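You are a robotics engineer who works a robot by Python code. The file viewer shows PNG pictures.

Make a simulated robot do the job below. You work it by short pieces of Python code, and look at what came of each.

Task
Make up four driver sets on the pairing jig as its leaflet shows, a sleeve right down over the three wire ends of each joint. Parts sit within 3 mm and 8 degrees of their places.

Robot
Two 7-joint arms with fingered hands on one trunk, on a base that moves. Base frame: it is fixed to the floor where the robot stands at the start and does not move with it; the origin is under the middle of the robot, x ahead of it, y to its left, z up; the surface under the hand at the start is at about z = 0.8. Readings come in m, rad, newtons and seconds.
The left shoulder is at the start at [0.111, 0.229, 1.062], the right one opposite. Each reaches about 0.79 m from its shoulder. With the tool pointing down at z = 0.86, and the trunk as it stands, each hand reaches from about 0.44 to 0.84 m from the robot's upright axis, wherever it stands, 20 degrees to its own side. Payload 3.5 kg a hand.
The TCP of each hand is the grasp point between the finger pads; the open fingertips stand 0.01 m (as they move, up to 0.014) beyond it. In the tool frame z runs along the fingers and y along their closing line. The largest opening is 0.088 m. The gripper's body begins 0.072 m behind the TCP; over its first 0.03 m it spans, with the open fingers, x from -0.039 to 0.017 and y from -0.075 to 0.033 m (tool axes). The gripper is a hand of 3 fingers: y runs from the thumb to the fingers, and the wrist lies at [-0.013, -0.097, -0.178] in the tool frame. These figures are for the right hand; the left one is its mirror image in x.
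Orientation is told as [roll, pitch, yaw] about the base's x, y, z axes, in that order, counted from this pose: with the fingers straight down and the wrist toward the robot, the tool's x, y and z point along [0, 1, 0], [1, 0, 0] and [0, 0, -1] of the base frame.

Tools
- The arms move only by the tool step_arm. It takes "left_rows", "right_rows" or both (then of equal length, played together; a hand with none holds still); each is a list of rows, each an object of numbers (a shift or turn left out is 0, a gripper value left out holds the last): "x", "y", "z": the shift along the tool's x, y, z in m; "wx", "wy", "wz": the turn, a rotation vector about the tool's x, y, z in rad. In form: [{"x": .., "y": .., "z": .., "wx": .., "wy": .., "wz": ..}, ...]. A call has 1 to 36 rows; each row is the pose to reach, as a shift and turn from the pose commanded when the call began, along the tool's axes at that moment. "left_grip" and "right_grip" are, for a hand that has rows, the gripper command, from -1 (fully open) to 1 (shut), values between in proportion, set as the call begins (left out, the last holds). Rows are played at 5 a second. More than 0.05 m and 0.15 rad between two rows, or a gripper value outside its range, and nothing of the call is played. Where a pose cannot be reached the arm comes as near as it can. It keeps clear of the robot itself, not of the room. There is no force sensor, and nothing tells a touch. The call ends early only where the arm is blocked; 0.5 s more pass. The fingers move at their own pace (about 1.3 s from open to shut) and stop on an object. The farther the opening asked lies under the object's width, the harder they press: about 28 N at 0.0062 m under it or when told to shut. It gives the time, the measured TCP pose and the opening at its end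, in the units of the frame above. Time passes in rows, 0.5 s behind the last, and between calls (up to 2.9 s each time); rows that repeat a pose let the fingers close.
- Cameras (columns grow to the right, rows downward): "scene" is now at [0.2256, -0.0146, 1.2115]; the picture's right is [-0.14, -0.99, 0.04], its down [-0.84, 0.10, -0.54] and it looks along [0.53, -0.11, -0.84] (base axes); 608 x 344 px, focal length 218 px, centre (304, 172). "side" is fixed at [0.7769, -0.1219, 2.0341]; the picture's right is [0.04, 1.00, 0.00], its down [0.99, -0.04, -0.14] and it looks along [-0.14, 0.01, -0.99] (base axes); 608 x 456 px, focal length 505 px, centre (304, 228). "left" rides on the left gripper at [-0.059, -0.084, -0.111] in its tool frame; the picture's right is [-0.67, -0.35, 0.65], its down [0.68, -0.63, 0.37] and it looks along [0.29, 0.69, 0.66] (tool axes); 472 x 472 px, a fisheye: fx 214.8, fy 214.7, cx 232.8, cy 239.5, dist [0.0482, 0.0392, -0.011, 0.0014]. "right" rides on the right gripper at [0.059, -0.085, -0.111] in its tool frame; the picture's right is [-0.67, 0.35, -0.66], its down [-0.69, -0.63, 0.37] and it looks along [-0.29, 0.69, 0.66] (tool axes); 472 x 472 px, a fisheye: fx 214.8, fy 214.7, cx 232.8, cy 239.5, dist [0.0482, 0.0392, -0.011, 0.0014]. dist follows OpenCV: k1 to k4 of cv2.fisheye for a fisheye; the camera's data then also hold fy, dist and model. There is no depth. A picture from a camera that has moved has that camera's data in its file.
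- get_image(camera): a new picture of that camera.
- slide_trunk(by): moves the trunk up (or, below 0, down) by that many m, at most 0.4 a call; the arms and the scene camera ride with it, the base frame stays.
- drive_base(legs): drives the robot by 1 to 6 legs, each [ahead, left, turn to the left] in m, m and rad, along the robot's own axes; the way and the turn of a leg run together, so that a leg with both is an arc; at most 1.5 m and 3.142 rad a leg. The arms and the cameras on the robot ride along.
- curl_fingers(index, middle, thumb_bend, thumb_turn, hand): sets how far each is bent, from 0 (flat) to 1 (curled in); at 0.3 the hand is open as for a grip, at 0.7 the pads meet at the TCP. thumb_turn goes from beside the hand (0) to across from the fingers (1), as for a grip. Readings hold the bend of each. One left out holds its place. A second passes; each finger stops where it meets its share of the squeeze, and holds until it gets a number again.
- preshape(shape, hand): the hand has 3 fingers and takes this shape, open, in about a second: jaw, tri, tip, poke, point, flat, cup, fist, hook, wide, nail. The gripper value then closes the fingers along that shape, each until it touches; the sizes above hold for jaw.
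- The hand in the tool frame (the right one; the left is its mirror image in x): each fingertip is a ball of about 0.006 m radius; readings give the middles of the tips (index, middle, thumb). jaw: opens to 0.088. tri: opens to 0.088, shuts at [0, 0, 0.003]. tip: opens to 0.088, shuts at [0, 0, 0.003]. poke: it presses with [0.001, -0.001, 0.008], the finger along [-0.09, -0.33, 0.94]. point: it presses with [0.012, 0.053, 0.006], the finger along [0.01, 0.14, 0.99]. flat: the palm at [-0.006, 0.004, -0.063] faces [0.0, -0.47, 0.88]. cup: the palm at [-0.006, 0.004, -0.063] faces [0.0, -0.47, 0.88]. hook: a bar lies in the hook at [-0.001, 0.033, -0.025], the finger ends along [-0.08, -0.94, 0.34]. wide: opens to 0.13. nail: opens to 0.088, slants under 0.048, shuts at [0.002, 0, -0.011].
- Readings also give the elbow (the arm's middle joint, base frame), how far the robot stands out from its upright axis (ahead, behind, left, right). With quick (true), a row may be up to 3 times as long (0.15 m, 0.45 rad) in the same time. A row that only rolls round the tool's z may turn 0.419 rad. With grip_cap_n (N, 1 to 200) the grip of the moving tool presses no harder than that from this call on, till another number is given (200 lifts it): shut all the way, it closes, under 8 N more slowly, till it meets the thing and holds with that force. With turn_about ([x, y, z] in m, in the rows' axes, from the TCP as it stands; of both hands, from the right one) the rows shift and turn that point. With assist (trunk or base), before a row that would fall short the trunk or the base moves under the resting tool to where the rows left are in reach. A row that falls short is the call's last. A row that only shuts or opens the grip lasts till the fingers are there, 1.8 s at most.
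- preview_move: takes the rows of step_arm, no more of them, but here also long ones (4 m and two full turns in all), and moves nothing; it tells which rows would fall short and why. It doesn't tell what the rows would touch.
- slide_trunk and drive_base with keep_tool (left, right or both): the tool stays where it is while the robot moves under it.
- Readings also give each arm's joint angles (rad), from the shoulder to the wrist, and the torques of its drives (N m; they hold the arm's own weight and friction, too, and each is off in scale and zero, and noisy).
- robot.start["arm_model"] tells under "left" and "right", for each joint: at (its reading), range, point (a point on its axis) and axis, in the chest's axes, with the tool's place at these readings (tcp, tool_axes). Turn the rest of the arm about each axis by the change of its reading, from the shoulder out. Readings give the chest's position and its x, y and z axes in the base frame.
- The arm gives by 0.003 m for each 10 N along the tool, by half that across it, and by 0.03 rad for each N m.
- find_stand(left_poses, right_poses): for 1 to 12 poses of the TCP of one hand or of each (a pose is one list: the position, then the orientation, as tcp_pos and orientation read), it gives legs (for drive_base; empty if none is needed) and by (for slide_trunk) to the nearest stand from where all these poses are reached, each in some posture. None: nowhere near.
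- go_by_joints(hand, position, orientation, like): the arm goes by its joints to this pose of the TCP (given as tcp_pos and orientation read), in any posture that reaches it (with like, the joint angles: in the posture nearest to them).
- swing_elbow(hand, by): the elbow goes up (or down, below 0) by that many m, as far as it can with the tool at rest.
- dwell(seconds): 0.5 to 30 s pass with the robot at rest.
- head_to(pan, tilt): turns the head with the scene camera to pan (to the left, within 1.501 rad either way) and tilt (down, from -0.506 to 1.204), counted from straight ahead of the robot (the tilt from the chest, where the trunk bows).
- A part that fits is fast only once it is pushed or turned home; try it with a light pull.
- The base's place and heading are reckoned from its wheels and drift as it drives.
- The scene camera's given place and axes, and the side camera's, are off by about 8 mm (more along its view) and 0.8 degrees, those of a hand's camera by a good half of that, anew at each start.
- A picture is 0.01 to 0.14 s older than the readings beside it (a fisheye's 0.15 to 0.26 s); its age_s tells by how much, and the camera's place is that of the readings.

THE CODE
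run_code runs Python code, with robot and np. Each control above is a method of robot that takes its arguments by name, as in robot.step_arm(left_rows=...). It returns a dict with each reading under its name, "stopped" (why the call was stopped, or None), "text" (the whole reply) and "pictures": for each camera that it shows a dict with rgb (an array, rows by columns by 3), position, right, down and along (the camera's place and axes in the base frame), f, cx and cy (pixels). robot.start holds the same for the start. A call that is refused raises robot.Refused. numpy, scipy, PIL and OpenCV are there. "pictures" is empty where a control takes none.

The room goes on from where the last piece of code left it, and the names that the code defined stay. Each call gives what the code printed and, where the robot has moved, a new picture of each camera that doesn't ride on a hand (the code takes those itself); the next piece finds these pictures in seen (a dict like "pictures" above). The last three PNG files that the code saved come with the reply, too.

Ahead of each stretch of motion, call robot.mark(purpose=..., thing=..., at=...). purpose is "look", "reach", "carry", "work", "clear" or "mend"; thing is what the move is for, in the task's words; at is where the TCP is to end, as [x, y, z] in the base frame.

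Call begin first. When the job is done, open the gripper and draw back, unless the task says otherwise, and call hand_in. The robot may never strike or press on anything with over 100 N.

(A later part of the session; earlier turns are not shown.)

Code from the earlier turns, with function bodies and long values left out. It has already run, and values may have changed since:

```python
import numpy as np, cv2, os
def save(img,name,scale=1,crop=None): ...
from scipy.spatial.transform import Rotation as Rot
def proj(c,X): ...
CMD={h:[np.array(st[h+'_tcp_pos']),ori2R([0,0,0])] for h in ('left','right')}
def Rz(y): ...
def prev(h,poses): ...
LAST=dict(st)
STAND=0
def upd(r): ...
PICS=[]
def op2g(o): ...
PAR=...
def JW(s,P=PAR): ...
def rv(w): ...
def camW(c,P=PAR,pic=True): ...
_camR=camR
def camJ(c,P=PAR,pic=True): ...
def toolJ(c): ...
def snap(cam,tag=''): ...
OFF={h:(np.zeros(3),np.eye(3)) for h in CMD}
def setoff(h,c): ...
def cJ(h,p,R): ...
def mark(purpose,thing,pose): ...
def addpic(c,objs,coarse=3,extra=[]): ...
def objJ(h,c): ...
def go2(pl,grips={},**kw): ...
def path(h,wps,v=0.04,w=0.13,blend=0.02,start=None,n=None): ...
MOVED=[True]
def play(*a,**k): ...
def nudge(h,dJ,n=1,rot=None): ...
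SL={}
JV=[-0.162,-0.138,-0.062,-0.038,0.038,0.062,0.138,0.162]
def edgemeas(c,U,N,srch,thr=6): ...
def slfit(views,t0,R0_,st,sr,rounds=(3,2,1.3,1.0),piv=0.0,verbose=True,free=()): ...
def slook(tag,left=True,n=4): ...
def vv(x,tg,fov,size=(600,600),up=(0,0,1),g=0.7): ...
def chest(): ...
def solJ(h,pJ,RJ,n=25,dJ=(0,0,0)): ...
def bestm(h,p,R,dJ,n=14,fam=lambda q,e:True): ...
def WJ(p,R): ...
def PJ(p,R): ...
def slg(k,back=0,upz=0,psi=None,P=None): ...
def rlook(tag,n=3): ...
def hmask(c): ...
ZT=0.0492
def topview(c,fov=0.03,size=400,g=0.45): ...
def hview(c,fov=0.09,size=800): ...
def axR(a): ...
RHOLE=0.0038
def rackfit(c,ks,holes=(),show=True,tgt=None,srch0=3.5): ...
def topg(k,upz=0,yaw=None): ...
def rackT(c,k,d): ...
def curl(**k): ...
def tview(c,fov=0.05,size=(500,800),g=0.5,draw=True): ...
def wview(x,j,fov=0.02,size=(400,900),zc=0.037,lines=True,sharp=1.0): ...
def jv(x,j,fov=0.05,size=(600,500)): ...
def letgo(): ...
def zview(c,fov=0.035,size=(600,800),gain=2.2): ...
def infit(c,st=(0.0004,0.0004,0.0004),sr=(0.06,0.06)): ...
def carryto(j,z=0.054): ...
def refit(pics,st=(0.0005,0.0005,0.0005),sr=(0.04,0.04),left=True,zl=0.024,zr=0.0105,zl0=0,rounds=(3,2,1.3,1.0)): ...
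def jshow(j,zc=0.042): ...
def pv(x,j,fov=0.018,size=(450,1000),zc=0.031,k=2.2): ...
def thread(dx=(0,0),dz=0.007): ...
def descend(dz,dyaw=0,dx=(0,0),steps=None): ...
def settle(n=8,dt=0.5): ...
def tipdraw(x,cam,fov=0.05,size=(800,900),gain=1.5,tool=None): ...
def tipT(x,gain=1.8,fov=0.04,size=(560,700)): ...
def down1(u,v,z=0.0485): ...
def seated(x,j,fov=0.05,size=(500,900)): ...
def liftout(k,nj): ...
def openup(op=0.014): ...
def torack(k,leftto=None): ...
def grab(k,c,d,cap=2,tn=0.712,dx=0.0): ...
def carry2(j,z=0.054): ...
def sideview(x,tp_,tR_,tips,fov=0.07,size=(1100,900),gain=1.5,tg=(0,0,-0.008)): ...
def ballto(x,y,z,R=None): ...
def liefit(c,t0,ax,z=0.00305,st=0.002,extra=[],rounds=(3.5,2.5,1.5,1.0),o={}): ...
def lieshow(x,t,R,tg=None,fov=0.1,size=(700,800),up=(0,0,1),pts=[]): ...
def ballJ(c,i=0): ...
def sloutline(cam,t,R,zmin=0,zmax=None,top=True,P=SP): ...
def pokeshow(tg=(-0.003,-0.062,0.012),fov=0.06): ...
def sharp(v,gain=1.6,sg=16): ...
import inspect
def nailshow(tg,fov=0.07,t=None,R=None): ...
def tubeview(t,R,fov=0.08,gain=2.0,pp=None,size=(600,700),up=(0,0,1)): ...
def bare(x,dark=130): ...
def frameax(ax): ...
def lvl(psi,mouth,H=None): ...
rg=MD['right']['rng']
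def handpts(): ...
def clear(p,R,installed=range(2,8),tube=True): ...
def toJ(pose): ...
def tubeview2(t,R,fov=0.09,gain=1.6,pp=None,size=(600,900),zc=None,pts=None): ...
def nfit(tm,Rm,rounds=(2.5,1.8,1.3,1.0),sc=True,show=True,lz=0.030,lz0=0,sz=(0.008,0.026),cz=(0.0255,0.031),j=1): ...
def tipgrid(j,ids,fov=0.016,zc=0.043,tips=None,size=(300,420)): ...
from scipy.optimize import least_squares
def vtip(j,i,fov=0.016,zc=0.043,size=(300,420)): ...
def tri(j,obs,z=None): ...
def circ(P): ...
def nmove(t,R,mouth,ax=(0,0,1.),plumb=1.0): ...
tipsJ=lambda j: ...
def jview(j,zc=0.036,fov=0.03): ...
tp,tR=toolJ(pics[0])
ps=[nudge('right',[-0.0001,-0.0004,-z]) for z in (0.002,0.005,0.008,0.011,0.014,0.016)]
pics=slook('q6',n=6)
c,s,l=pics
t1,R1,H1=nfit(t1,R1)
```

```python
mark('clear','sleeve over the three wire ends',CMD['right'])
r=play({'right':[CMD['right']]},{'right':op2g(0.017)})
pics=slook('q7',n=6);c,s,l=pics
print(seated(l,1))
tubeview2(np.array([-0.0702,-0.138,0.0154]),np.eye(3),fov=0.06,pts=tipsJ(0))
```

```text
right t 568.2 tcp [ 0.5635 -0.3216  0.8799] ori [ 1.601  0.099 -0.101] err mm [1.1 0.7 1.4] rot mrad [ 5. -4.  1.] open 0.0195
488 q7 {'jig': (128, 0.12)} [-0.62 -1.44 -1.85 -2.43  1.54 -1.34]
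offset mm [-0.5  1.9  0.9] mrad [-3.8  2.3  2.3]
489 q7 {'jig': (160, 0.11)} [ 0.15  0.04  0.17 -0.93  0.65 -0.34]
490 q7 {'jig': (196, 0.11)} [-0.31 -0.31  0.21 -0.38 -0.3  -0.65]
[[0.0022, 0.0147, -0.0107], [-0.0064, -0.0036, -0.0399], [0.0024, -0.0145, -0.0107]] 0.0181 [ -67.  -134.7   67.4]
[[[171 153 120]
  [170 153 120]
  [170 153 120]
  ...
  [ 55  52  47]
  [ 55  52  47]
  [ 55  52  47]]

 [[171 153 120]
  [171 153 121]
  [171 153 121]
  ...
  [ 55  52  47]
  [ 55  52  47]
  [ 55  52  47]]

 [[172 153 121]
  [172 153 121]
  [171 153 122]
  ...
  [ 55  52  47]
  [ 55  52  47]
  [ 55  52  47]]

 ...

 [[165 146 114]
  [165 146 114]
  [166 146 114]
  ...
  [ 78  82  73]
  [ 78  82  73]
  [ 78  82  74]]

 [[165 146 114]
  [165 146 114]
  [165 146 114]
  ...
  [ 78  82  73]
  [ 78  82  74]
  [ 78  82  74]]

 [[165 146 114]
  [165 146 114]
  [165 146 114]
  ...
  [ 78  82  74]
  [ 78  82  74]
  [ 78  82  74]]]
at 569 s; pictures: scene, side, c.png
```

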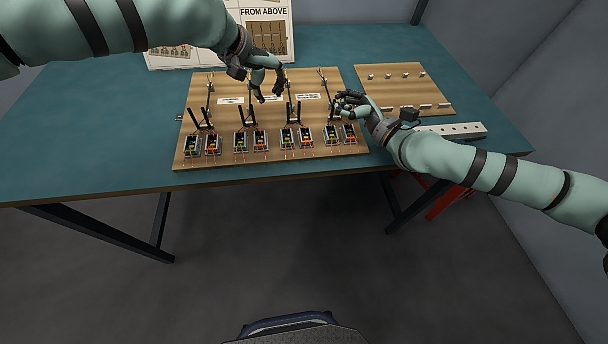

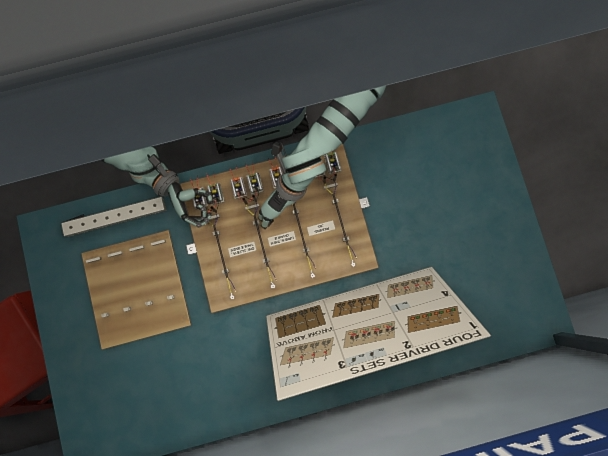

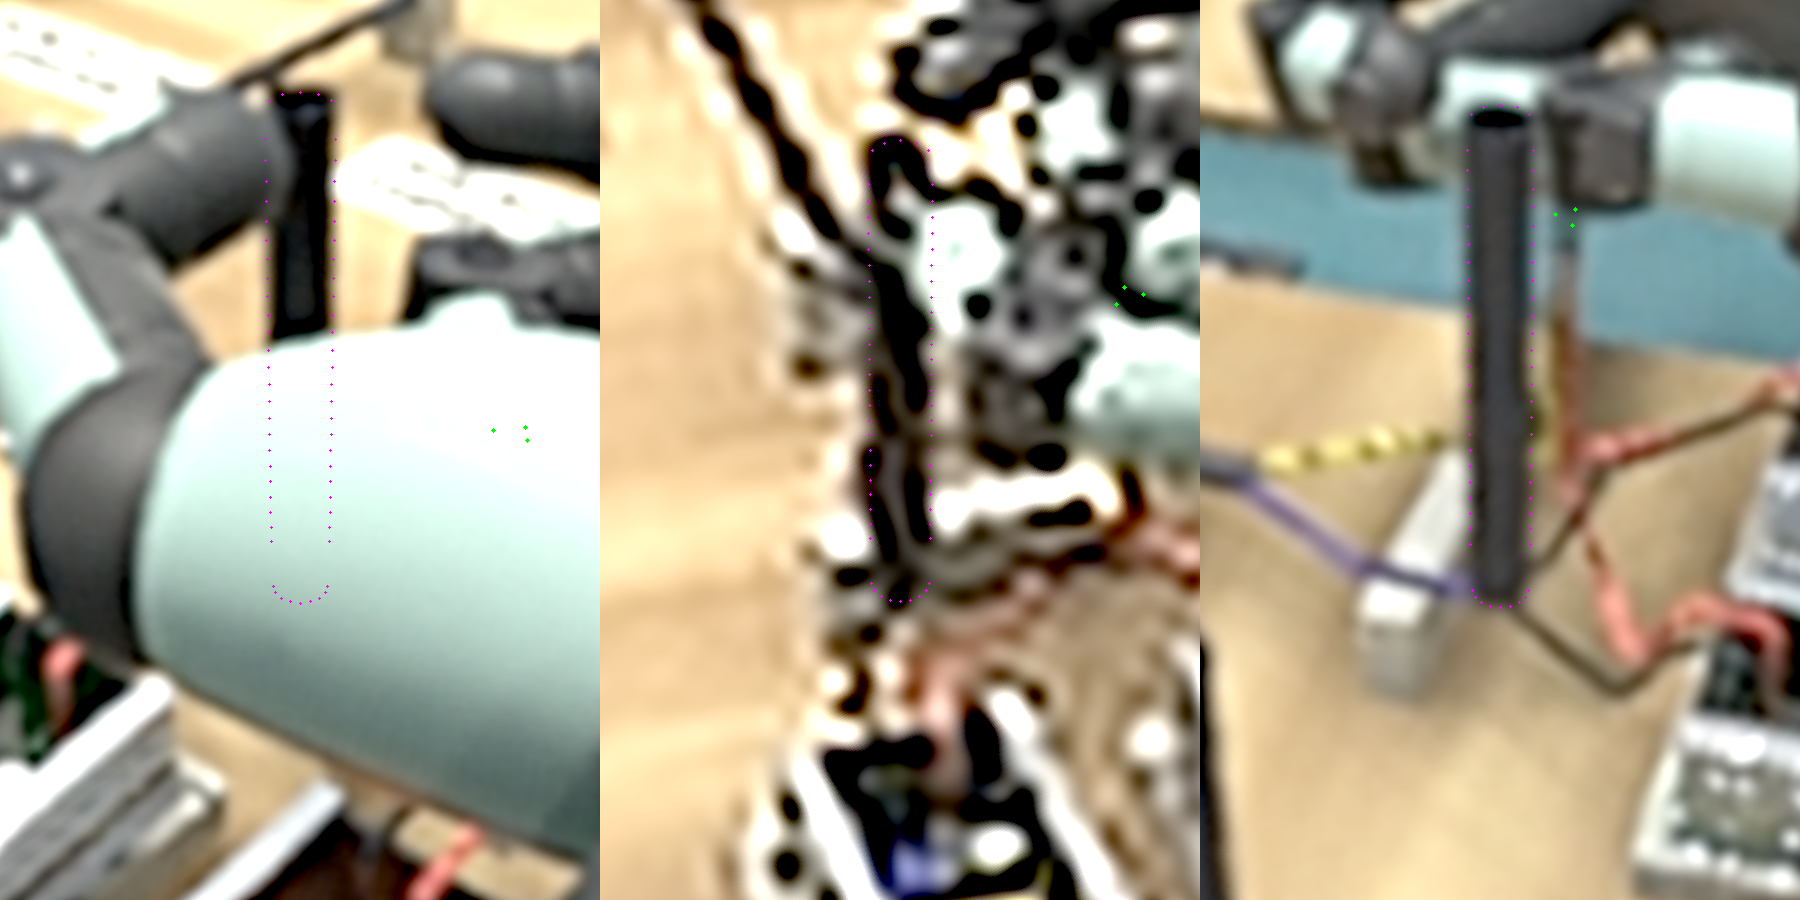

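```python
print([(p['id'],p['cam'],p['tag']) for p in PICS[415:445]])
print([k for k in PAR if 'rack' in str(k)],[np.round(x*1000,1) for x in SL])
ims=[]
for i in (454,442,457):
    x=PICS[i];v=vv(x,(-0.14,-0.47,-0.007),0.26,(600,450),g=0.6);im=v['im']
    for u_ in (-0.19,-0.14):
        for v_ in (-0.40,-0.45,-0.5,-0.55,-0.6): cv2.circle(im,tuple(np.round(proj(v,np.array([u_,v_,-0.01]))).astype(int)),2,(255,0,0),-1)
    ims.append(im)
save(np.hstack(ims),'c.png')
```

```text
[(415, 'right', 'r1 hover'), (416, 'right', 'r1 shut'), (417, 'right', 'r1 up'), (418, 'scene', 'up'), (419, 'right', 's1a'), (420, 'scene', 's1a'), (421, 'left', 's1a'), (422, 'right', 's1b'), (423, 'scene', 's1b'), (424, 'left', 's1b'), (425, 'right', 's1c'), (426, 'scene', 's1c'), (427, 'left', 's1c'), (428, 'right', 's1e'), (429, 'scene', 's1e'), (430, 'left', 's1e'), (431, 'right', 'poke'), (432, 'scene', 'poke'), (433, 'left', 'poke'), (434, 'right', 'poke2'), (435, 'scene', 'poke2'), (436, 'left', 'poke2'), (437, 'right', 'poke3'), (438, 'scene', 'poke3'), (439, 'left', 'poke3'), (440, 'side', 'poke3'), (441, 'right', 'p9'), (442, 'scene', 'p9'), (443, 'left', 'p9'), (444, 'right', 'p10')]
[] [np.int64(0), np.int64(1000), np.int64(2000), np.int64(3000), np.int64(4000), np.int64(5000), np.int64(6000), np.int64(7000)]
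at 569 s; pictures: c.png
```

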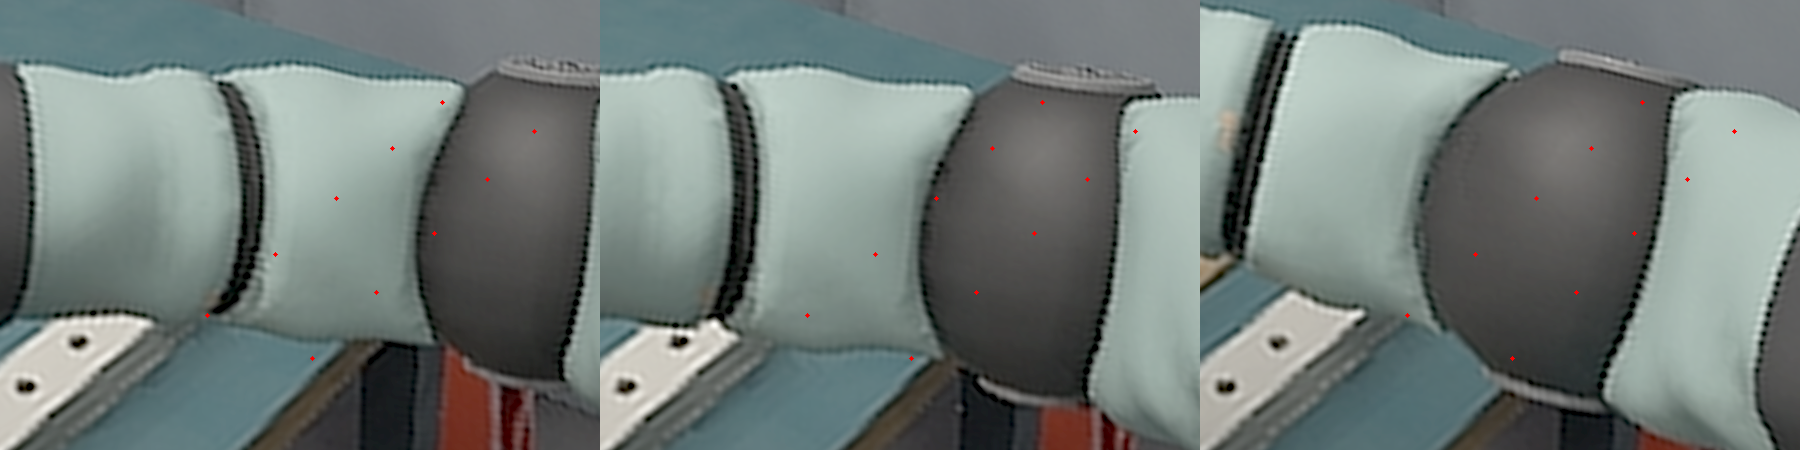

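```python
print([(p['id'],p['cam'],p['tag']) for p in PICS[395:416]])
sd=snap('side','B');sd['avg']=np.mean([sd['rgb'].astype(np.float32)]+[robot.get_image(camera='side')['pictures']['side']['rgb'].astype(np.float32) for i in range(5)],0)
ims=[]
for x in (PICS[489],sd,PICS[417]):
    v=vv(x,(-0.14,-0.49,-0.007),0.24,(600,600),g=0.6,up=(1,0,0));im=v['im']
    for u_ in (-0.19,-0.14):
        for v_ in (-0.40,-0.45,-0.5,-0.55,-0.6): cv2.circle(im,tuple(np.round(proj(v,np.array([u_,v_,-0.01]))).astype(int)),2,(255,0,0),-1)
    ims.append(im)
save(np.hstack(ims),'c.png')
```

```text
[(395, 'left', 's3 free'), (396, 'right', 'r2 shut'), (397, 'right', 'r2 shut'), (398, 'right', 'r2 up'), (399, 'scene', 'up'), (400, 'right', 's2a'), (401, 'scene', 's2a'), (402, 'left', 's2a'), (403, 'right', 's2b'), (404, 'scene', 's2b'), (405, 'left', 's2b'), (406, 'right', 's2b2'), (407, 'scene', 's2b2'), (408, 'left', 's2b2'), (409, 'right', 's2c'), (410, 'scene', 's2c'), (411, 'left', 's2c'), (412, 'right', 's2e'), (413, 'scene', 's2e'), (414, 'left', 's2e'), (415, 'right', 'r1 hover')]
at 569 s; pictures: c.png
```

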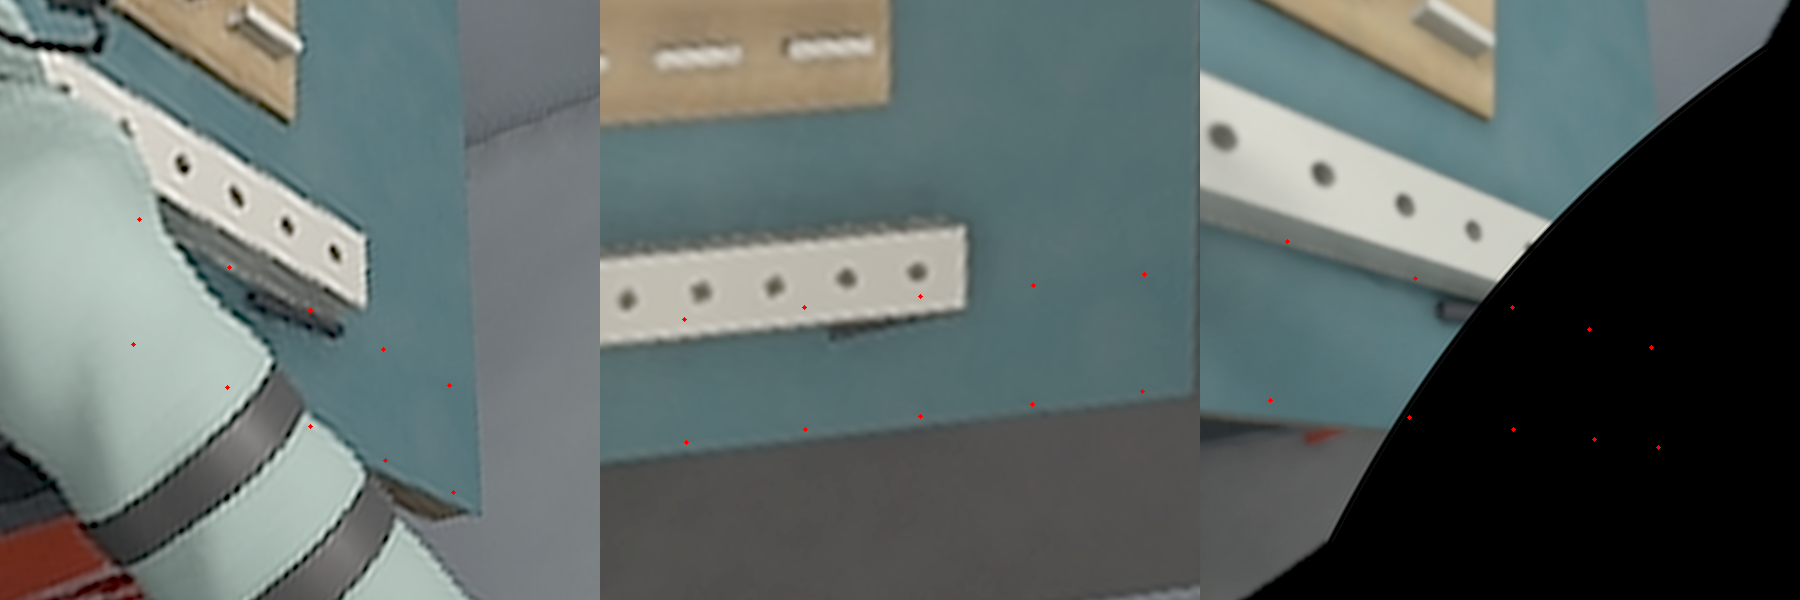

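```python
print({k:round(PAR[k]*1000,1) for k in PAR if isinstance(k,str) and k.lower().startswith(('r','t')) and not k[-1].isdigit()})
for yaw in (-110,-85,-60,-30,0,30,60,95):
    S=solJ('right',[-0.146,-0.49,-0.002],Rz(np.radians(yaw)),16)
    print(yaw)
    for q,e in sorted(S,key=lambda x:-np.minimum(x[0]-rg[:,0],rg[:,1]-x[0]).min())[:3]: print('    ',np.round(q,2),np.round(e,3),round(np.minimum(q-rg[:,0],rg[:,1]-q).min(),2))
print(LAST['right_joint angles'])
```

```text
{}
-110
     [ 1.19  0.14  0.94  1.49 -0.42 -2.21  1.68] [-0.314 -0.223  0.045] 0.55
     [ 1.26  0.1   1.06  1.49 -0.6  -2.07  1.57] [-0.306 -0.205  0.058] 0.5
     [ 1.79  0.02  1.84  1.49 -1.54 -1.3   1.24] [-0.265 -0.144  0.186] 0.43
-85
     [ 0.97  0.22  0.74  1.68  0.03 -2.27  1.41] [-0.354 -0.259  0.004] 0.59
     [ 1.08  0.12  0.89  1.69 -0.23 -2.08  1.2 ] [-0.337 -0.226  0.017] 0.52
     [ 1.11  0.09  0.95  1.69 -0.31 -2.02  1.13] [-0.331 -0.215  0.023] 0.49
-60
     [ 1.01  0.13  0.92  1.81  0.06 -2.04  0.76] [-0.352 -0.235  0.003] 0.54
     [ 0.58  0.84  0.24  1.79  1.1  -2.33  1.81] [-0.454 -0.433  0.034] 0.53
     [ 0.73  0.47  0.54  1.8   0.68 -2.35  1.39] [-0.412 -0.343 -0.012] 0.51
-30
     [ 0.54  0.71  0.49  1.81  1.09 -2.07  1.02] [-0.465 -0.412  0.006] 0.7
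     [ 1.63  1.83 -1.73  1.84  1.29 -0.88  1.49] [-0.49  -0.502  0.3  ] 0.67
     [ 1.4   1.83 -1.48  1.84  1.3  -0.91  1.48] [-0.493 -0.504  0.294] 0.67
0
     [ 0.26  1.32  0.18  1.67  1.59 -1.27  0.49] [-0.528 -0.51   0.14 ] 0.85
     [ 0.8   1.85 -0.89  1.7   1.8  -0.6   0.39] [-0.509 -0.509  0.285] 0.72
     [1.7  0.24 1.86 1.71 1.75 1.98 0.9 ] [-0.258 -0.216  0.174] 0.65
30
     [ 0.41  1.23  0.2   1.43  1.98 -1.51 -0.18] [-0.501 -0.499  0.121] 0.88
     [ 0.57  1.69 -0.53  1.44 -1.21  0.93  2.11] [-0.501 -0.513  0.242] 0.87
     [ 0.39  1.31  0.12  1.43  2.03 -1.41 -0.22] [-0.505 -0.505  0.139] 0.83
60
     [ 0.68  1.33 -0.16  1.12 -1.79  1.75  1.34] [-0.457 -0.495  0.157] 1.07
     [ 1.28  1.63 -1.35  1.15 -0.95  1.34  1.25] [-0.446 -0.496  0.255] 0.94
     [ 0.67  1.26 -0.03  1.12 -1.95  1.85  1.32] [-0.454 -0.49   0.141] 0.91
95
     [ 1.54  1.36 -1.7   0.71 -1.16  1.98  0.38] [-0.373 -0.456  0.24 ] 0.67
     [ 1.22  1.31 -0.91  0.7  -1.76  2.19  0.4 ] [-0.383 -0.462  0.2  ] 0.67
     [ 1.19  1.3  -0.84  0.7  -1.83  2.21  0.4 ] [-0.384 -0.462  0.196] 0.65
[0.881, 1.218, -0.899, 1.932, 2.159, 0.37, 0.553]
at 569 s; pictures: none, as the robot has not moved
```

```python
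p0,R0=toJ(CMD['right']);RE=Rz(np.radians(-45));rvv=Rot.from_matrix(RE@R0.T).as_rotvec();print(np.degrees(np.linalg.norm(rvv)))
OFn=(np.array([-0.5,1.5,-1.0])/1000,OFF['right'][1])
E=cJ('right',[-0.140,-0.468,0.045],RE)
W=[cJ('right',p0+[-0.002,-0.006,0.016],R0),cJ('right',[-0.085,-0.20,0.105],rv(0.15*rvv)@R0),cJ('right',[-0.125,-0.39,0.085],rv(0.8*rvv)@R0),E]
ps=path('right',W,0.024,0.12,0.012);print(len(ps))
for i,P in enumerate(ps): print(i,np.round(toJ(P)[0]*1000),clear(*toJ(P),installed=range(1,8),tube=False))
ps2=path('right',[cJ('right',[-0.147,-0.485,0.0],Rz(np.radians(-85)))],0.02,0.12,0.01,start=E)
print(prev('right',ps+ps2))
```

```text
93.442719033863
18
0 [ -68. -139.   78.] {'board': 32, 'sleeve': 4, 'wire': 14}
1 [ -73. -157.   89.] {'board': 39, 'sleeve': 25, 'wire': 33}
2 [ -79. -178.   97.] {'board': 56, 'sleeve': 48, 'wire': 48}
3 [ -85. -199.  104.] {'board': 65, 'sleeve': 70, 'wire': 66}
4 [ -89. -220.  103.] {'board': 73, 'sleeve': 90, 'wire': 81}
5 [ -93. -240.  101.] {'board': 80, 'sleeve': 109, 'wire': 97}
6 [ -98. -261.   99.] {'board': 86, 'sleeve': 127, 'wire': 114}
7 [-102. -282.   96.] {'board': 84, 'sleeve': 146, 'wire': 132}
8 [-107. -303.   94.] {'board': 83, 'sleeve': 165, 'wire': 150}
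9 [-111. -323.   92.] {'board': 81, 'sleeve': 184, 'wire': 168}
10 [-115. -344.   90.] {'board': 80, 'sleeve': 204, 'wire': 186}
11 [-120. -365.   88.] {'board': 78, 'sleeve': 221, 'wire': 204}
12 [-124. -386.   85.] {'board': 76, 'sleeve': 227, 'wire': 221}
13 [-128. -406.   77.] {'board': 68, 'sleeve': 226, 'wire': 222}
14 [-132. -426.   66.] {'board': 57, 'sleeve': 226, 'wire': 220}
15 [-136. -447.   56.] {'board': 47, 'sleeve': 228, 'wire': 219}
16 [-139. -462.   48.] {'board': 39, 'sleeve': 230, 'wire': 219}
17 [-140. -468.   45.] {'board': 36, 'sleeve': 231, 'wire': 219}
right hand would fall short: row 7, 8, 9, 10, 11, 12, 13, 14, 15, 16, 17, 18, 19, 20, 21, 22, 23, 24, 25, 26 (row 7: joint 3, 5 at its end (1 is at the shoulder); short by 0.004 m and 0.035 rad; another posture of the arm reaches the last pose; with assist the robot looks for a place from which the rows are in reach)
right fingertips at the last pose, as now bent (base frame): [[0.568, -0.695, 0.821], [0.554, -0.681, 0.851], [0.559, -0.667, 0.822]]
at 569 s; pictures: scene, side
```

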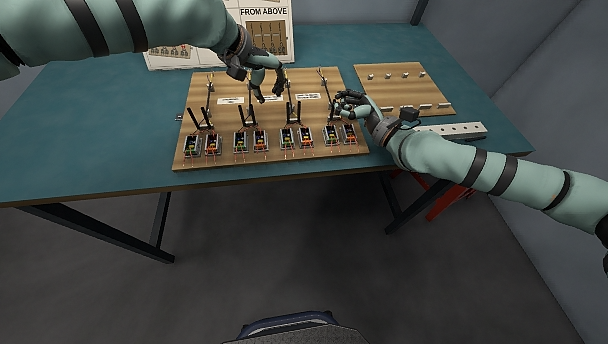

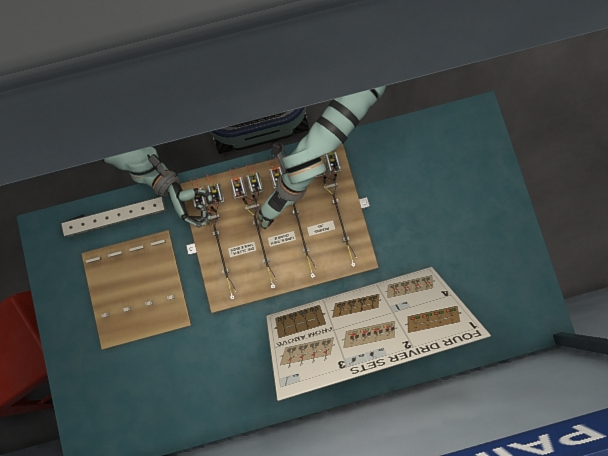

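```python
def tryW(W,tail=True):
    ps=path('right',W,0.024,0.12,0.012)
    ps2=path('right',[cJ('right',[-0.147,-0.485,0.0],Rz(np.radians(-85)))],0.03,0.14,0.01,start=W[-1]) if tail else []
    al=ps+ps2
    if len(al)>36: al=[al[i] for i in np.round(np.linspace(0,len(al)-1,36)).astype(int)]
    t=prev('right',al);return len(ps),t.split('\n')[0][:40]+' | '+(t[t.find('(row'):][:90] if '(row' in t else '')
Rq=Rz(np.radians(90));back=Rot.from_matrix(Rq@R0.T).as_rotvec()
for f1 in (0.12,0.2,0.3):
    R1_=rv(f1*back)@R0;r2=Rot.from_matrix(RE@R1_.T).as_rotvec()
    W=[cJ('right',p0+[-0.002,-0.006,0.018],R0),cJ('right',[-0.08,-0.20,0.105],R1_),cJ('right',[-0.125,-0.39,0.085],rv(0.75*r2)@R1_),E]
    print(f1,tryW(W))
for yaw1,f in ((-18,0.3),(0,0.3),(20,0.3),(20,0.5)):
    r1=Rot.from_matrix(Rz(np.radians(yaw1))@R0.T).as_rotvec();R1_=rv(f*r1)@R0;r2=Rot.from_matrix(RE@R1_.T).as_rotvec()
    W=[cJ('right',p0+[-0.002,-0.006,0.018],R0),cJ('right',[-0.08,-0.20,0.105],R1_),cJ('right',[-0.125,-0.39,0.085],rv(0.75*r2)@R1_),E]
    print(yaw1,f,tryW(W))
```

```text
0.12 (19, 'every row is in reach | ')
0.2 (20, 'every row is in reach | ')
0.3 (22, 'every row is in reach | ')
-18 0.3 (18, 'right hand would fall short: row 7, 8, 9 | (row 7: joint 3, 5 at its end (1 is at the shoulder); short by 0.006 m and 0.035 rad; anot')
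0 0.3 (18, 'right hand would fall short: row 8, 9, 1 | (row 8: joint 3, 5 at its end (1 is at the shoulder); short by 0.016 m and 0.087 rad; anot')
20 0.3 (19, 'every row is in reach | ')
20 0.5 (22, 'every row is in reach | ')
at 569 s; pictures: scene, side
```

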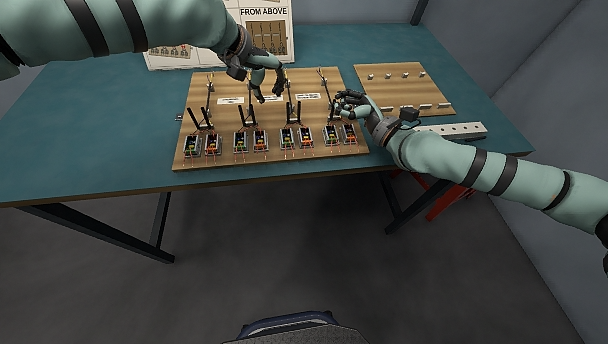

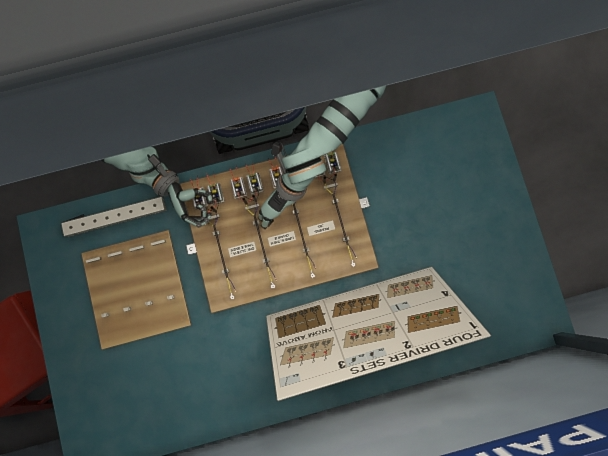

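```python
R1_=rv(0.2*back)@R0;r2=Rot.from_matrix(RE@R1_.T).as_rotvec()
W=[cJ('right',p0+[-0.002,-0.006,0.018],R0),cJ('right',[-0.08,-0.20,0.105],R1_),cJ('right',[-0.125,-0.39,0.085],rv(0.75*r2)@R1_),E]
ps=[cJ('right',p0+[-0.0005,-0.0015,0.006],R0)];ps+=path('right',W,0.022,0.12,0.010,start=ps[0])
print(min(clear(*toJ(P),installed=range(1,8),tube=False)['board'] for P in ps))
mark('reach','fallen sleeve by the rack',E)
r=go2({'right':ps},{'right':op2g(0.068)})
print(LAST['right_joint angles'],LAST['right_fingertips'],LAST['right_opening'])
c=rlook('B1',5);s=snap('scene','B1');s['avg']=np.mean([s['rgb'].astype(np.float32)]+[robot.get_image(camera='scene')['pictures']['scene']['rgb'].astype(np.float32) for i in range(4)],0)
save(np.hstack([vv(c,(-0.14,-0.485,-0.005),0.13,(900,800),up=(1,0,0))['im'],vv(s,(-0.14,-0.485,-0.005),0.13,(900,800),up=(1,0,0))['im']]),'c.png')
save(c['rgb'],'d.png')
```

```text
28
right t 573.4 tcp [ 0.564  -0.6639  0.8567] ori [ 0.     0.004 -0.565] err mm [ 1.  -0.4  0.6] rot mrad [6. 1. 1.] open 0.0683
[0.805, 1.712, -0.564, 1.881, 1.494, -1.524, 1.827] [[-0.0004, 0.0396, 0.0009], [-0.0064, -0.0036, -0.0399], [0.0002, -0.0404, -0.0002]] 0.0683
at 574 s; pictures: scene, side, c.png, d.png
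```

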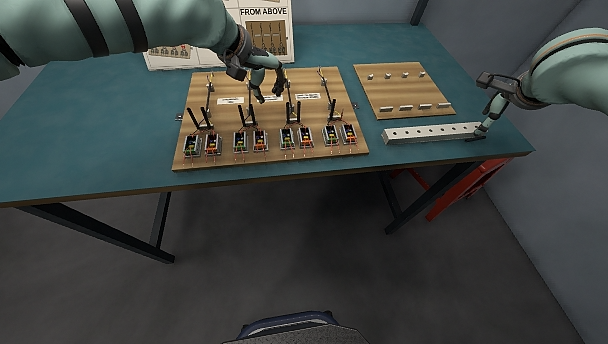

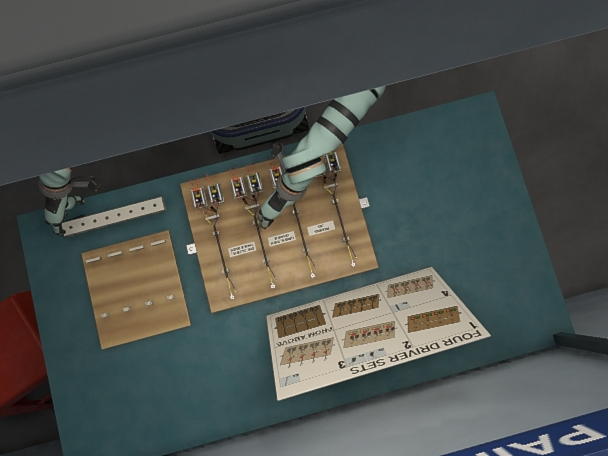

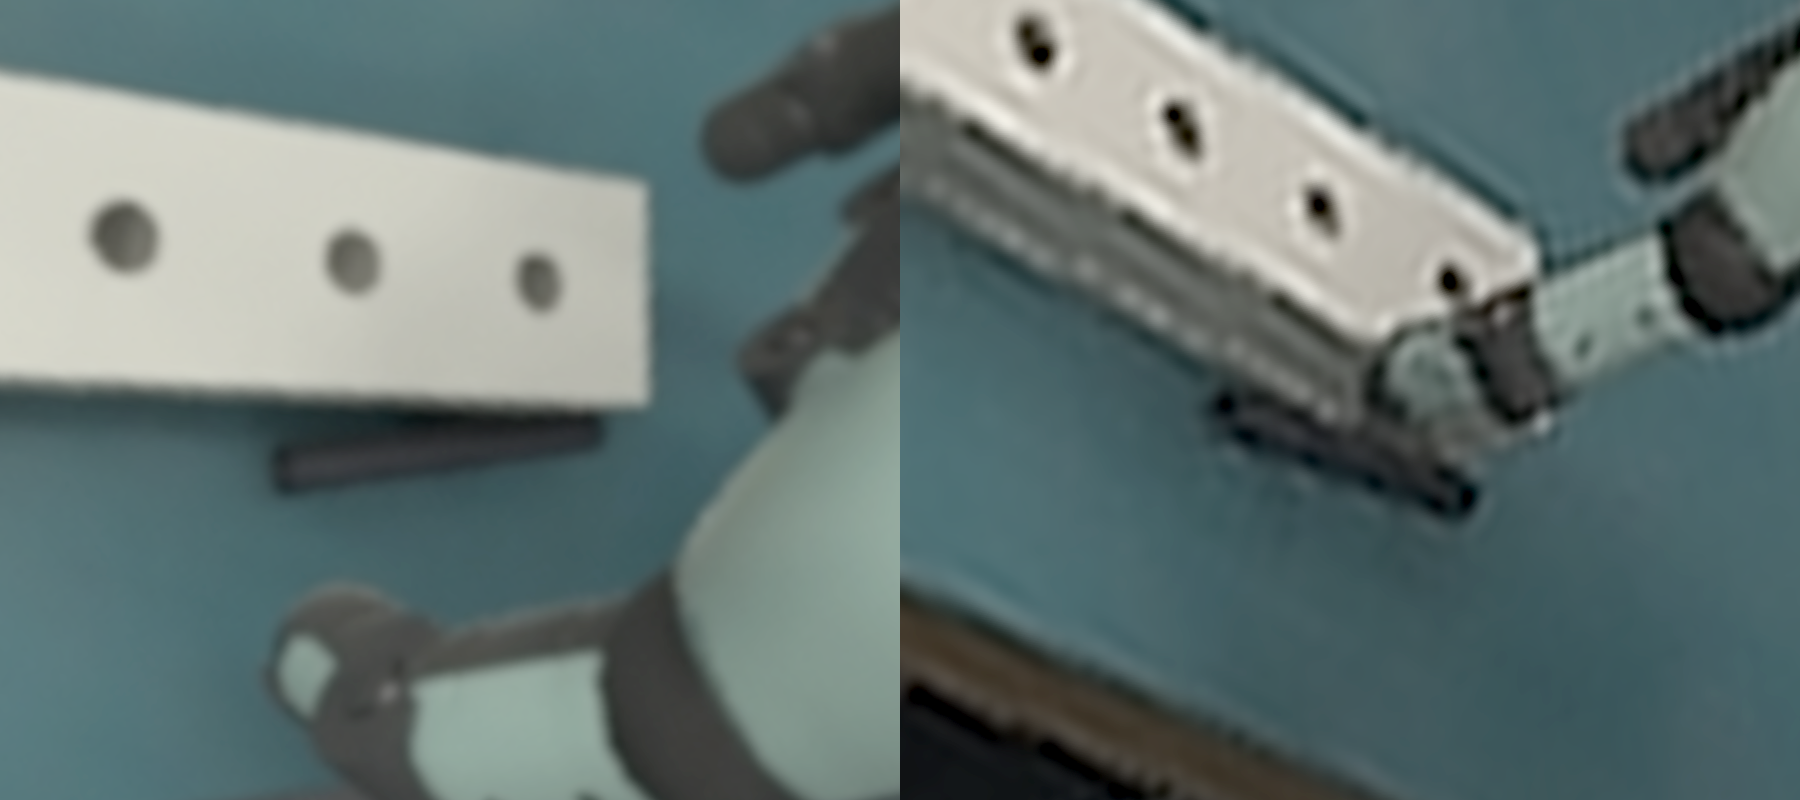

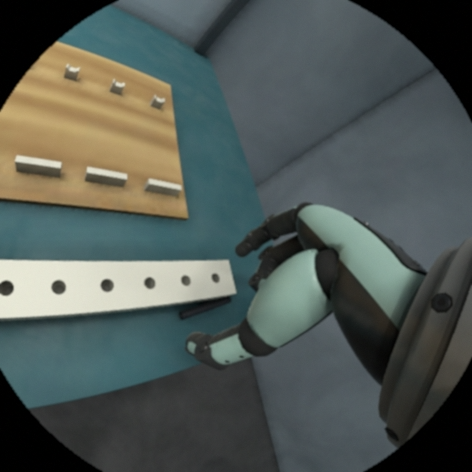

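```python
print({k:np.round(SL[k]*1000,1) for k in SL},RHOLE,ZT)
addpic(s,['jig'],2)
print(np.round(toolJ(c)[0]*1000,1),np.round(camJ(c)['position']*1000,1))
vc=vv(c,(-0.14,-0.485,-0.005),0.13,(900,800),up=(1,0,0));vs=vv(s,(-0.14,-0.485,-0.005),0.13,(900,800),up=(1,0,0))
def onz(v,u,z):
    r=least_squares(lambda P:proj(v,np.array([P[0],P[1],z*1000])/1000)-np.array(u,float),[-140,-485]);return r.x
def tri2(obs):
    r=least_squares(lambda P:np.concatenate([proj(v,P/1000)-np.array(u,float) for v,u in obs]),np.array([-140,-485,0.]));return np.round(r.x,1),np.round(r.fun,1)
print('holes',tri2([(vc,(124,236)),(vs,(280,128))]),tri2([(vc,(353,262)),(vs,(421,207))]),tri2([(vc,(538,282)),(vs,(549,280))]))
print('ends',tri2([(vc,(278,471)),(vs,(318,413))]),tri2([(vc,(602,427)),(vs,(568,498))]))
```

```text
{0: array([-125. , -280. ,   10.7]), 1: array([-125. , -310. ,   10.7]), 2: array([-125. , -340. ,   10.7]), 3: array([-125. , -370. ,   10.7]), 4: array([-125. , -400. ,   10.7]), 5: array([-125. , -430. ,   10.7]), 6: array([-125. , -460. ,   10.7]), 7: array([-125. , -490. ,   10.7])} 0.0038 0.0492
493 B1 {'jig': (165, 0.09)} [ 0.15  0.    0.2  -0.92  0.7  -0.34]
[-138.5 -466.6   45.8] [-151.9 -371.9  153.6]
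holes (array([-124.4, -429.4,   10.1]), array([ 0.5,  0.7, -0.5, -0.9])) (array([-124.5, -459. ,   10.7]), array([ 0.2,  0.2, -0.2, -0.2])) (array([-124.4, -488.4,   10.8]), array([-0.9, -0.6,  0.9,  0.7]))
ends (array([-150.5, -459.1,   -8.2]), array([ 1.9,  1.4, -1.8, -1.7])) (array([-143. , -517.4,   -8.4]), array([-0., -0.,  0.,  0.]))
at 574 s; pictures: none, as the robot has not moved
```

```python
def holefit(c,ks,srch0=3.0):
    cam=camJ(c);X=[];Nn=[]
    for k in ks:
        ph=np.linspace(0,2*np.pi,16,endpoint=False);e=np.stack([np.cos(ph),np.sin(ph),0*ph],1);x=SL[k]+RHOLE*e;U=proj(cam,x)
        T=proj(cam,x+1e-4*np.cross([0,0,1],e))-U;n=np.stack([-T[:,1],T[:,0]],1);n/=np.linalg.norm(n,axis=1)[:,None];n*=np.sign(((U-proj(cam,SL[k]))*n).sum(1))[:,None]
        X.append(x);Nn.append(n)
    X=np.vstack(X);N=np.vstack(Nn);pv=SL[7].copy();x=np.zeros(7);sg=np.r_[[0.003]*3,[0.004]*3,0.6];cb=bare(c,230)
    W=lambda x:(X-pv)@rv(x[3:6]).T+pv+x[:3]
    for srch in (srch0,2.0,1.5,1.0):
        ok,Um,st_=edgemeas(cb,proj(cam,W(x)),N,srch)
        rr=lambda x:(((proj(cam,W(x))-Um)*N).sum(1)+x[6])[ok]
        for it in range(4):
            r=rr(x);Jm=np.array([(rr(x+1e-6*e)-r)/1e-6 for e in np.eye(len(x))]).T
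            sc=max(0.2,1.2*np.median(np.abs(r)));w=1/(1+(r/sc/1.5)**2)/0.3**2*0.5
            H=Jm.T@(Jm*w[:,None])+np.diag(1/sg**2);x=x-np.linalg.solve(H,Jm.T@(w*r)+x/sg**2)
    print('holefit n',ok.sum(),len(ok),'med',round(np.median(np.abs(r)),2),'shift',np.round(x[:3]*1000,2),'rot',np.round(x[3:6]*1000,1),'bias',round(x[6],2),'sig',np.round(np.sqrt(np.diag(np.linalg.inv(H))[:3])*1000,2))
    return x
xh=holefit(c,[2,3,4,5,6,7])
```

```text
holefit n 91 96 med 0.14 shift [ 0.68  0.4  -0.99] rot [ 0.9 -0.1  1. ] bias 0.33 sig [0.1  0.06 0.2 ]
at 574 s; pictures: none, as the robot has not moved
```

```python
def holecorr(c,ks,srch0=3.0):
    x=holefit(c,ks,srch0);Rj,tj=JW(STAND);pv=SL[7];Ri=rv(x[3:6]).T
    pJ=Rj.T@(np.array(c['position'])-tj);pJ=Ri@(pJ-pv-x[:3])+pv
    c['position']=Rj@pJ+tj;c['_R']=Rj@Ri@Rj.T@c['_R'];return x
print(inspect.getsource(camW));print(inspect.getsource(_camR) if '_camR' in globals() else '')
holecorr(c,[2,3,4,5,6,7]);holefit(c,[2,3,4,5,6,7]);setoff('right',c)
vc=vv(c,(-0.14,-0.485,-0.005),0.13,(900,800),up=(1,0,0))
e1=np.array([-0.1510,-0.4595,-0.0075]);e2=np.array([-0.1436,-0.5145,-0.0075]);RB=frameax(e1-e2);tB=e2.copy()
cb=bare(c,75);sb=bare(s,75)
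tB,RB=slfit([(cb,camJ(c),{}),(sb,camJ(s),{})],tB,RB,(0.001,0.001,0.001),(0.03,0.002) if abs(RB[2,0])>0.9 else (0.002,0.03),rounds=(2.5,1.8,1.2,1.0),piv=0.0275)
print(np.round(RB,2),np.round(tB*1000,1),np.round((tB+0.055*RB[:,2])*1000,1))
def rackdraw(v,im):
    for a,b in [((-0.14,-0.40,0.0107),(-0.14,-0.51,0.0107)),((-0.14,-0.51,0.0107),(-0.11,-0.51,0.0107)),((-0.11,-0.51,0.0107),(-0.11,-0.40,0.0107)),((-0.14,-0.40,-0.0103),(-0.14,-0.51,-0.0103))]:
        for w_ in np.linspace(0,1,20): cv2.circle(im,tuple(np.round(proj(v,np.array(a)*(1-w_)+np.array(b)*w_)).astype(int)),1,(255,255,0),-1)
ims=[]
for x in (c,s):
    v=vv(x,(-0.14,-0.487,-0.005),0.10,(900,700),up=(1,0,0),g=0.55);im=v['im']
    for u in proj(v,sloutline(camJ(x),tB,RB)[0]): cv2.circle(im,tuple(np.round(u).astype(int)),1,(255,0,255),-1)
    rackdraw(v,im);ims.append(im)
save(np.hstack(ims),'c.png')
```

```text
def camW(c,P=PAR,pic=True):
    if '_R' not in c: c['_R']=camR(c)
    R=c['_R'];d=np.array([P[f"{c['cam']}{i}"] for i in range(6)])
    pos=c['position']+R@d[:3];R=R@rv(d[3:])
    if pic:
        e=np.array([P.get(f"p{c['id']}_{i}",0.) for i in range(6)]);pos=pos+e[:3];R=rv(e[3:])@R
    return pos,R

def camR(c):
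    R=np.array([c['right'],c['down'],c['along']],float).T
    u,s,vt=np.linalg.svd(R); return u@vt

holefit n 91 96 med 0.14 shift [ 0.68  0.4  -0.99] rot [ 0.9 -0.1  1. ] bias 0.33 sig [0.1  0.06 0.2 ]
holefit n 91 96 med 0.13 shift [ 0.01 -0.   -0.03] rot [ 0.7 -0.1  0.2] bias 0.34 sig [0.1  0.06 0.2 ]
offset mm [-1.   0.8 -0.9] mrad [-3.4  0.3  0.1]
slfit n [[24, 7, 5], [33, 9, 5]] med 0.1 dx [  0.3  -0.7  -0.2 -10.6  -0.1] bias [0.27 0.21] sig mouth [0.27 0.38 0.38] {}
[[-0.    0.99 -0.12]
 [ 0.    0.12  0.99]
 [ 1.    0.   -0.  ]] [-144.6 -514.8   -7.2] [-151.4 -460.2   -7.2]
at 574 s; pictures: c.png
```

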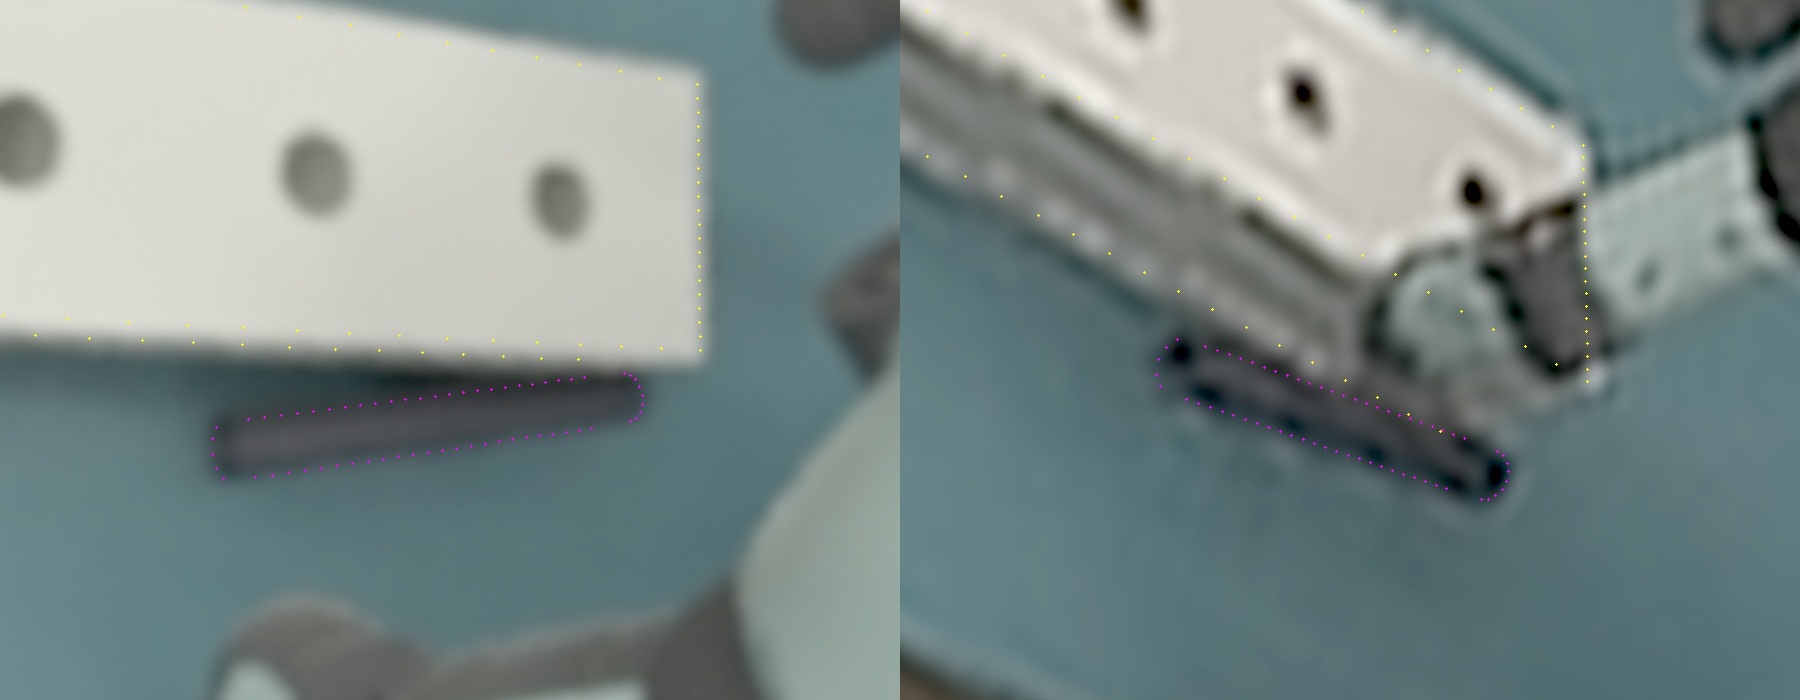

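```python
ZTAB=-0.01025
midB=tB+0.0275*RB[:,2];yawB=np.arctan2(-RB[1,2],-RB[0,2]);print(np.round(midB*1000,1),np.degrees(yawB))
RBh=Rz(yawB)
E=cJ('right',[midB[0]-0.0005,midB[1],0.005],RBh)
ps=path('right',[cJ('right',[midB[0]-0.001,midB[1],0.024],RBh),E],0.008,0.12,0.003);print(len(ps),prev('right',ps))
mark('reach','fallen sleeve by the rack',E)
r=upd(robot.preshape(shape='tip',hand='right'));MOVED[0]=True;print(LAST['right_fingertips'],LAST['right_bend'])
r=play({'right':ps},{'right':op2g(0.066)})
def blook(tag,ks=(4,5,6,7)):
    global pics
    c=rlook(tag,5);s=snap('scene',tag);s['avg']=np.mean([s['rgb'].astype(np.float32)]+[robot.get_image(camera='scene')['pictures']['scene']['rgb'].astype(np.float32) for i in range(4)],0)
    addpic(s,['jig'],2);holecorr(c,list(ks));setoff('right',c);pics=[c,s]
    print(LAST['right_fingertips'],LAST['right_opening'],'tcp',np.round(toolJ(c)[0]*1000,1),'index',np.round(ballJ(c,0)*1000,1),'thumb',np.round(ballJ(c,2)*1000,1))
def bshow(t,R,fov=0.11,tg=None):
    ims=[];c=pics[0]
    for x in pics:
        v=vv(x,t+0.0275*R[:,2] if tg is None else tg,fov,(900,700),up=(0,0,1),g=0.55);im=v['im']
        for u in proj(v,sloutline(camJ(x),t,R)[0]): cv2.circle(im,tuple(np.round(u).astype(int)),1,(255,0,255),-1)
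        for P in (ballJ(c,0),ballJ(c,2)): cv2.circle(im,tuple(np.round(proj(v,P)).astype(int)),int(0.0057*v['f']/np.linalg.norm(P-v['position'])),(0,255,0),1)
        rackdraw(v,im);ims.append(im)
    save(np.hstack(ims),'c.png')
blook('B2');bshow(tB,RB)
```

```text
[-148.  -487.5   -7.2] -82.94227887767072
10 every row is in reach
right fingertips at the last pose, as now bent (base frame): [[0.573, -0.723, 0.813], [0.552, -0.685, 0.854], [0.546, -0.647, 0.814]]
[[0.0, 0.0503, 0.0022], [-0.0064, -0.0036, -0.0399], [0.0001, -0.0492, 0.0006]] [0.3, 0.93, 0.31, 0.97]
right t 577.0 tcp [ 0.5592 -0.6857  0.8144] ori [ 0.002  0.005 -1.226] err mm [ 0.8 -0.1  0.1] rot mrad [ 9. -1.  4.] open 0.0694
495 B2 {'jig': (165, 0.09)} [ 0.12 -0.    0.26 -0.87  0.63 -0.35]
holefit n 63 64 med 0.17 shift [0.99 0.83 1.13] rot [2.5 0.1 1. ] bias 0.68 sig [0.09 0.07 0.18]
offset mm [-0.3  0.3  0.1] mrad [-4.7  1.3 -4.3]
[[0.0002, 0.0389, 0.0038], [-0.0064, -0.0036, -0.0399], [-0.0005, -0.0408, 0.0032]] 0.0694 tcp [-149.  -486.9    4. ] index [-143.9 -525.4    0.1] thumb [-154.7 -446.5    0.8]
at 578 s; pictures: scene, side, c.png
```

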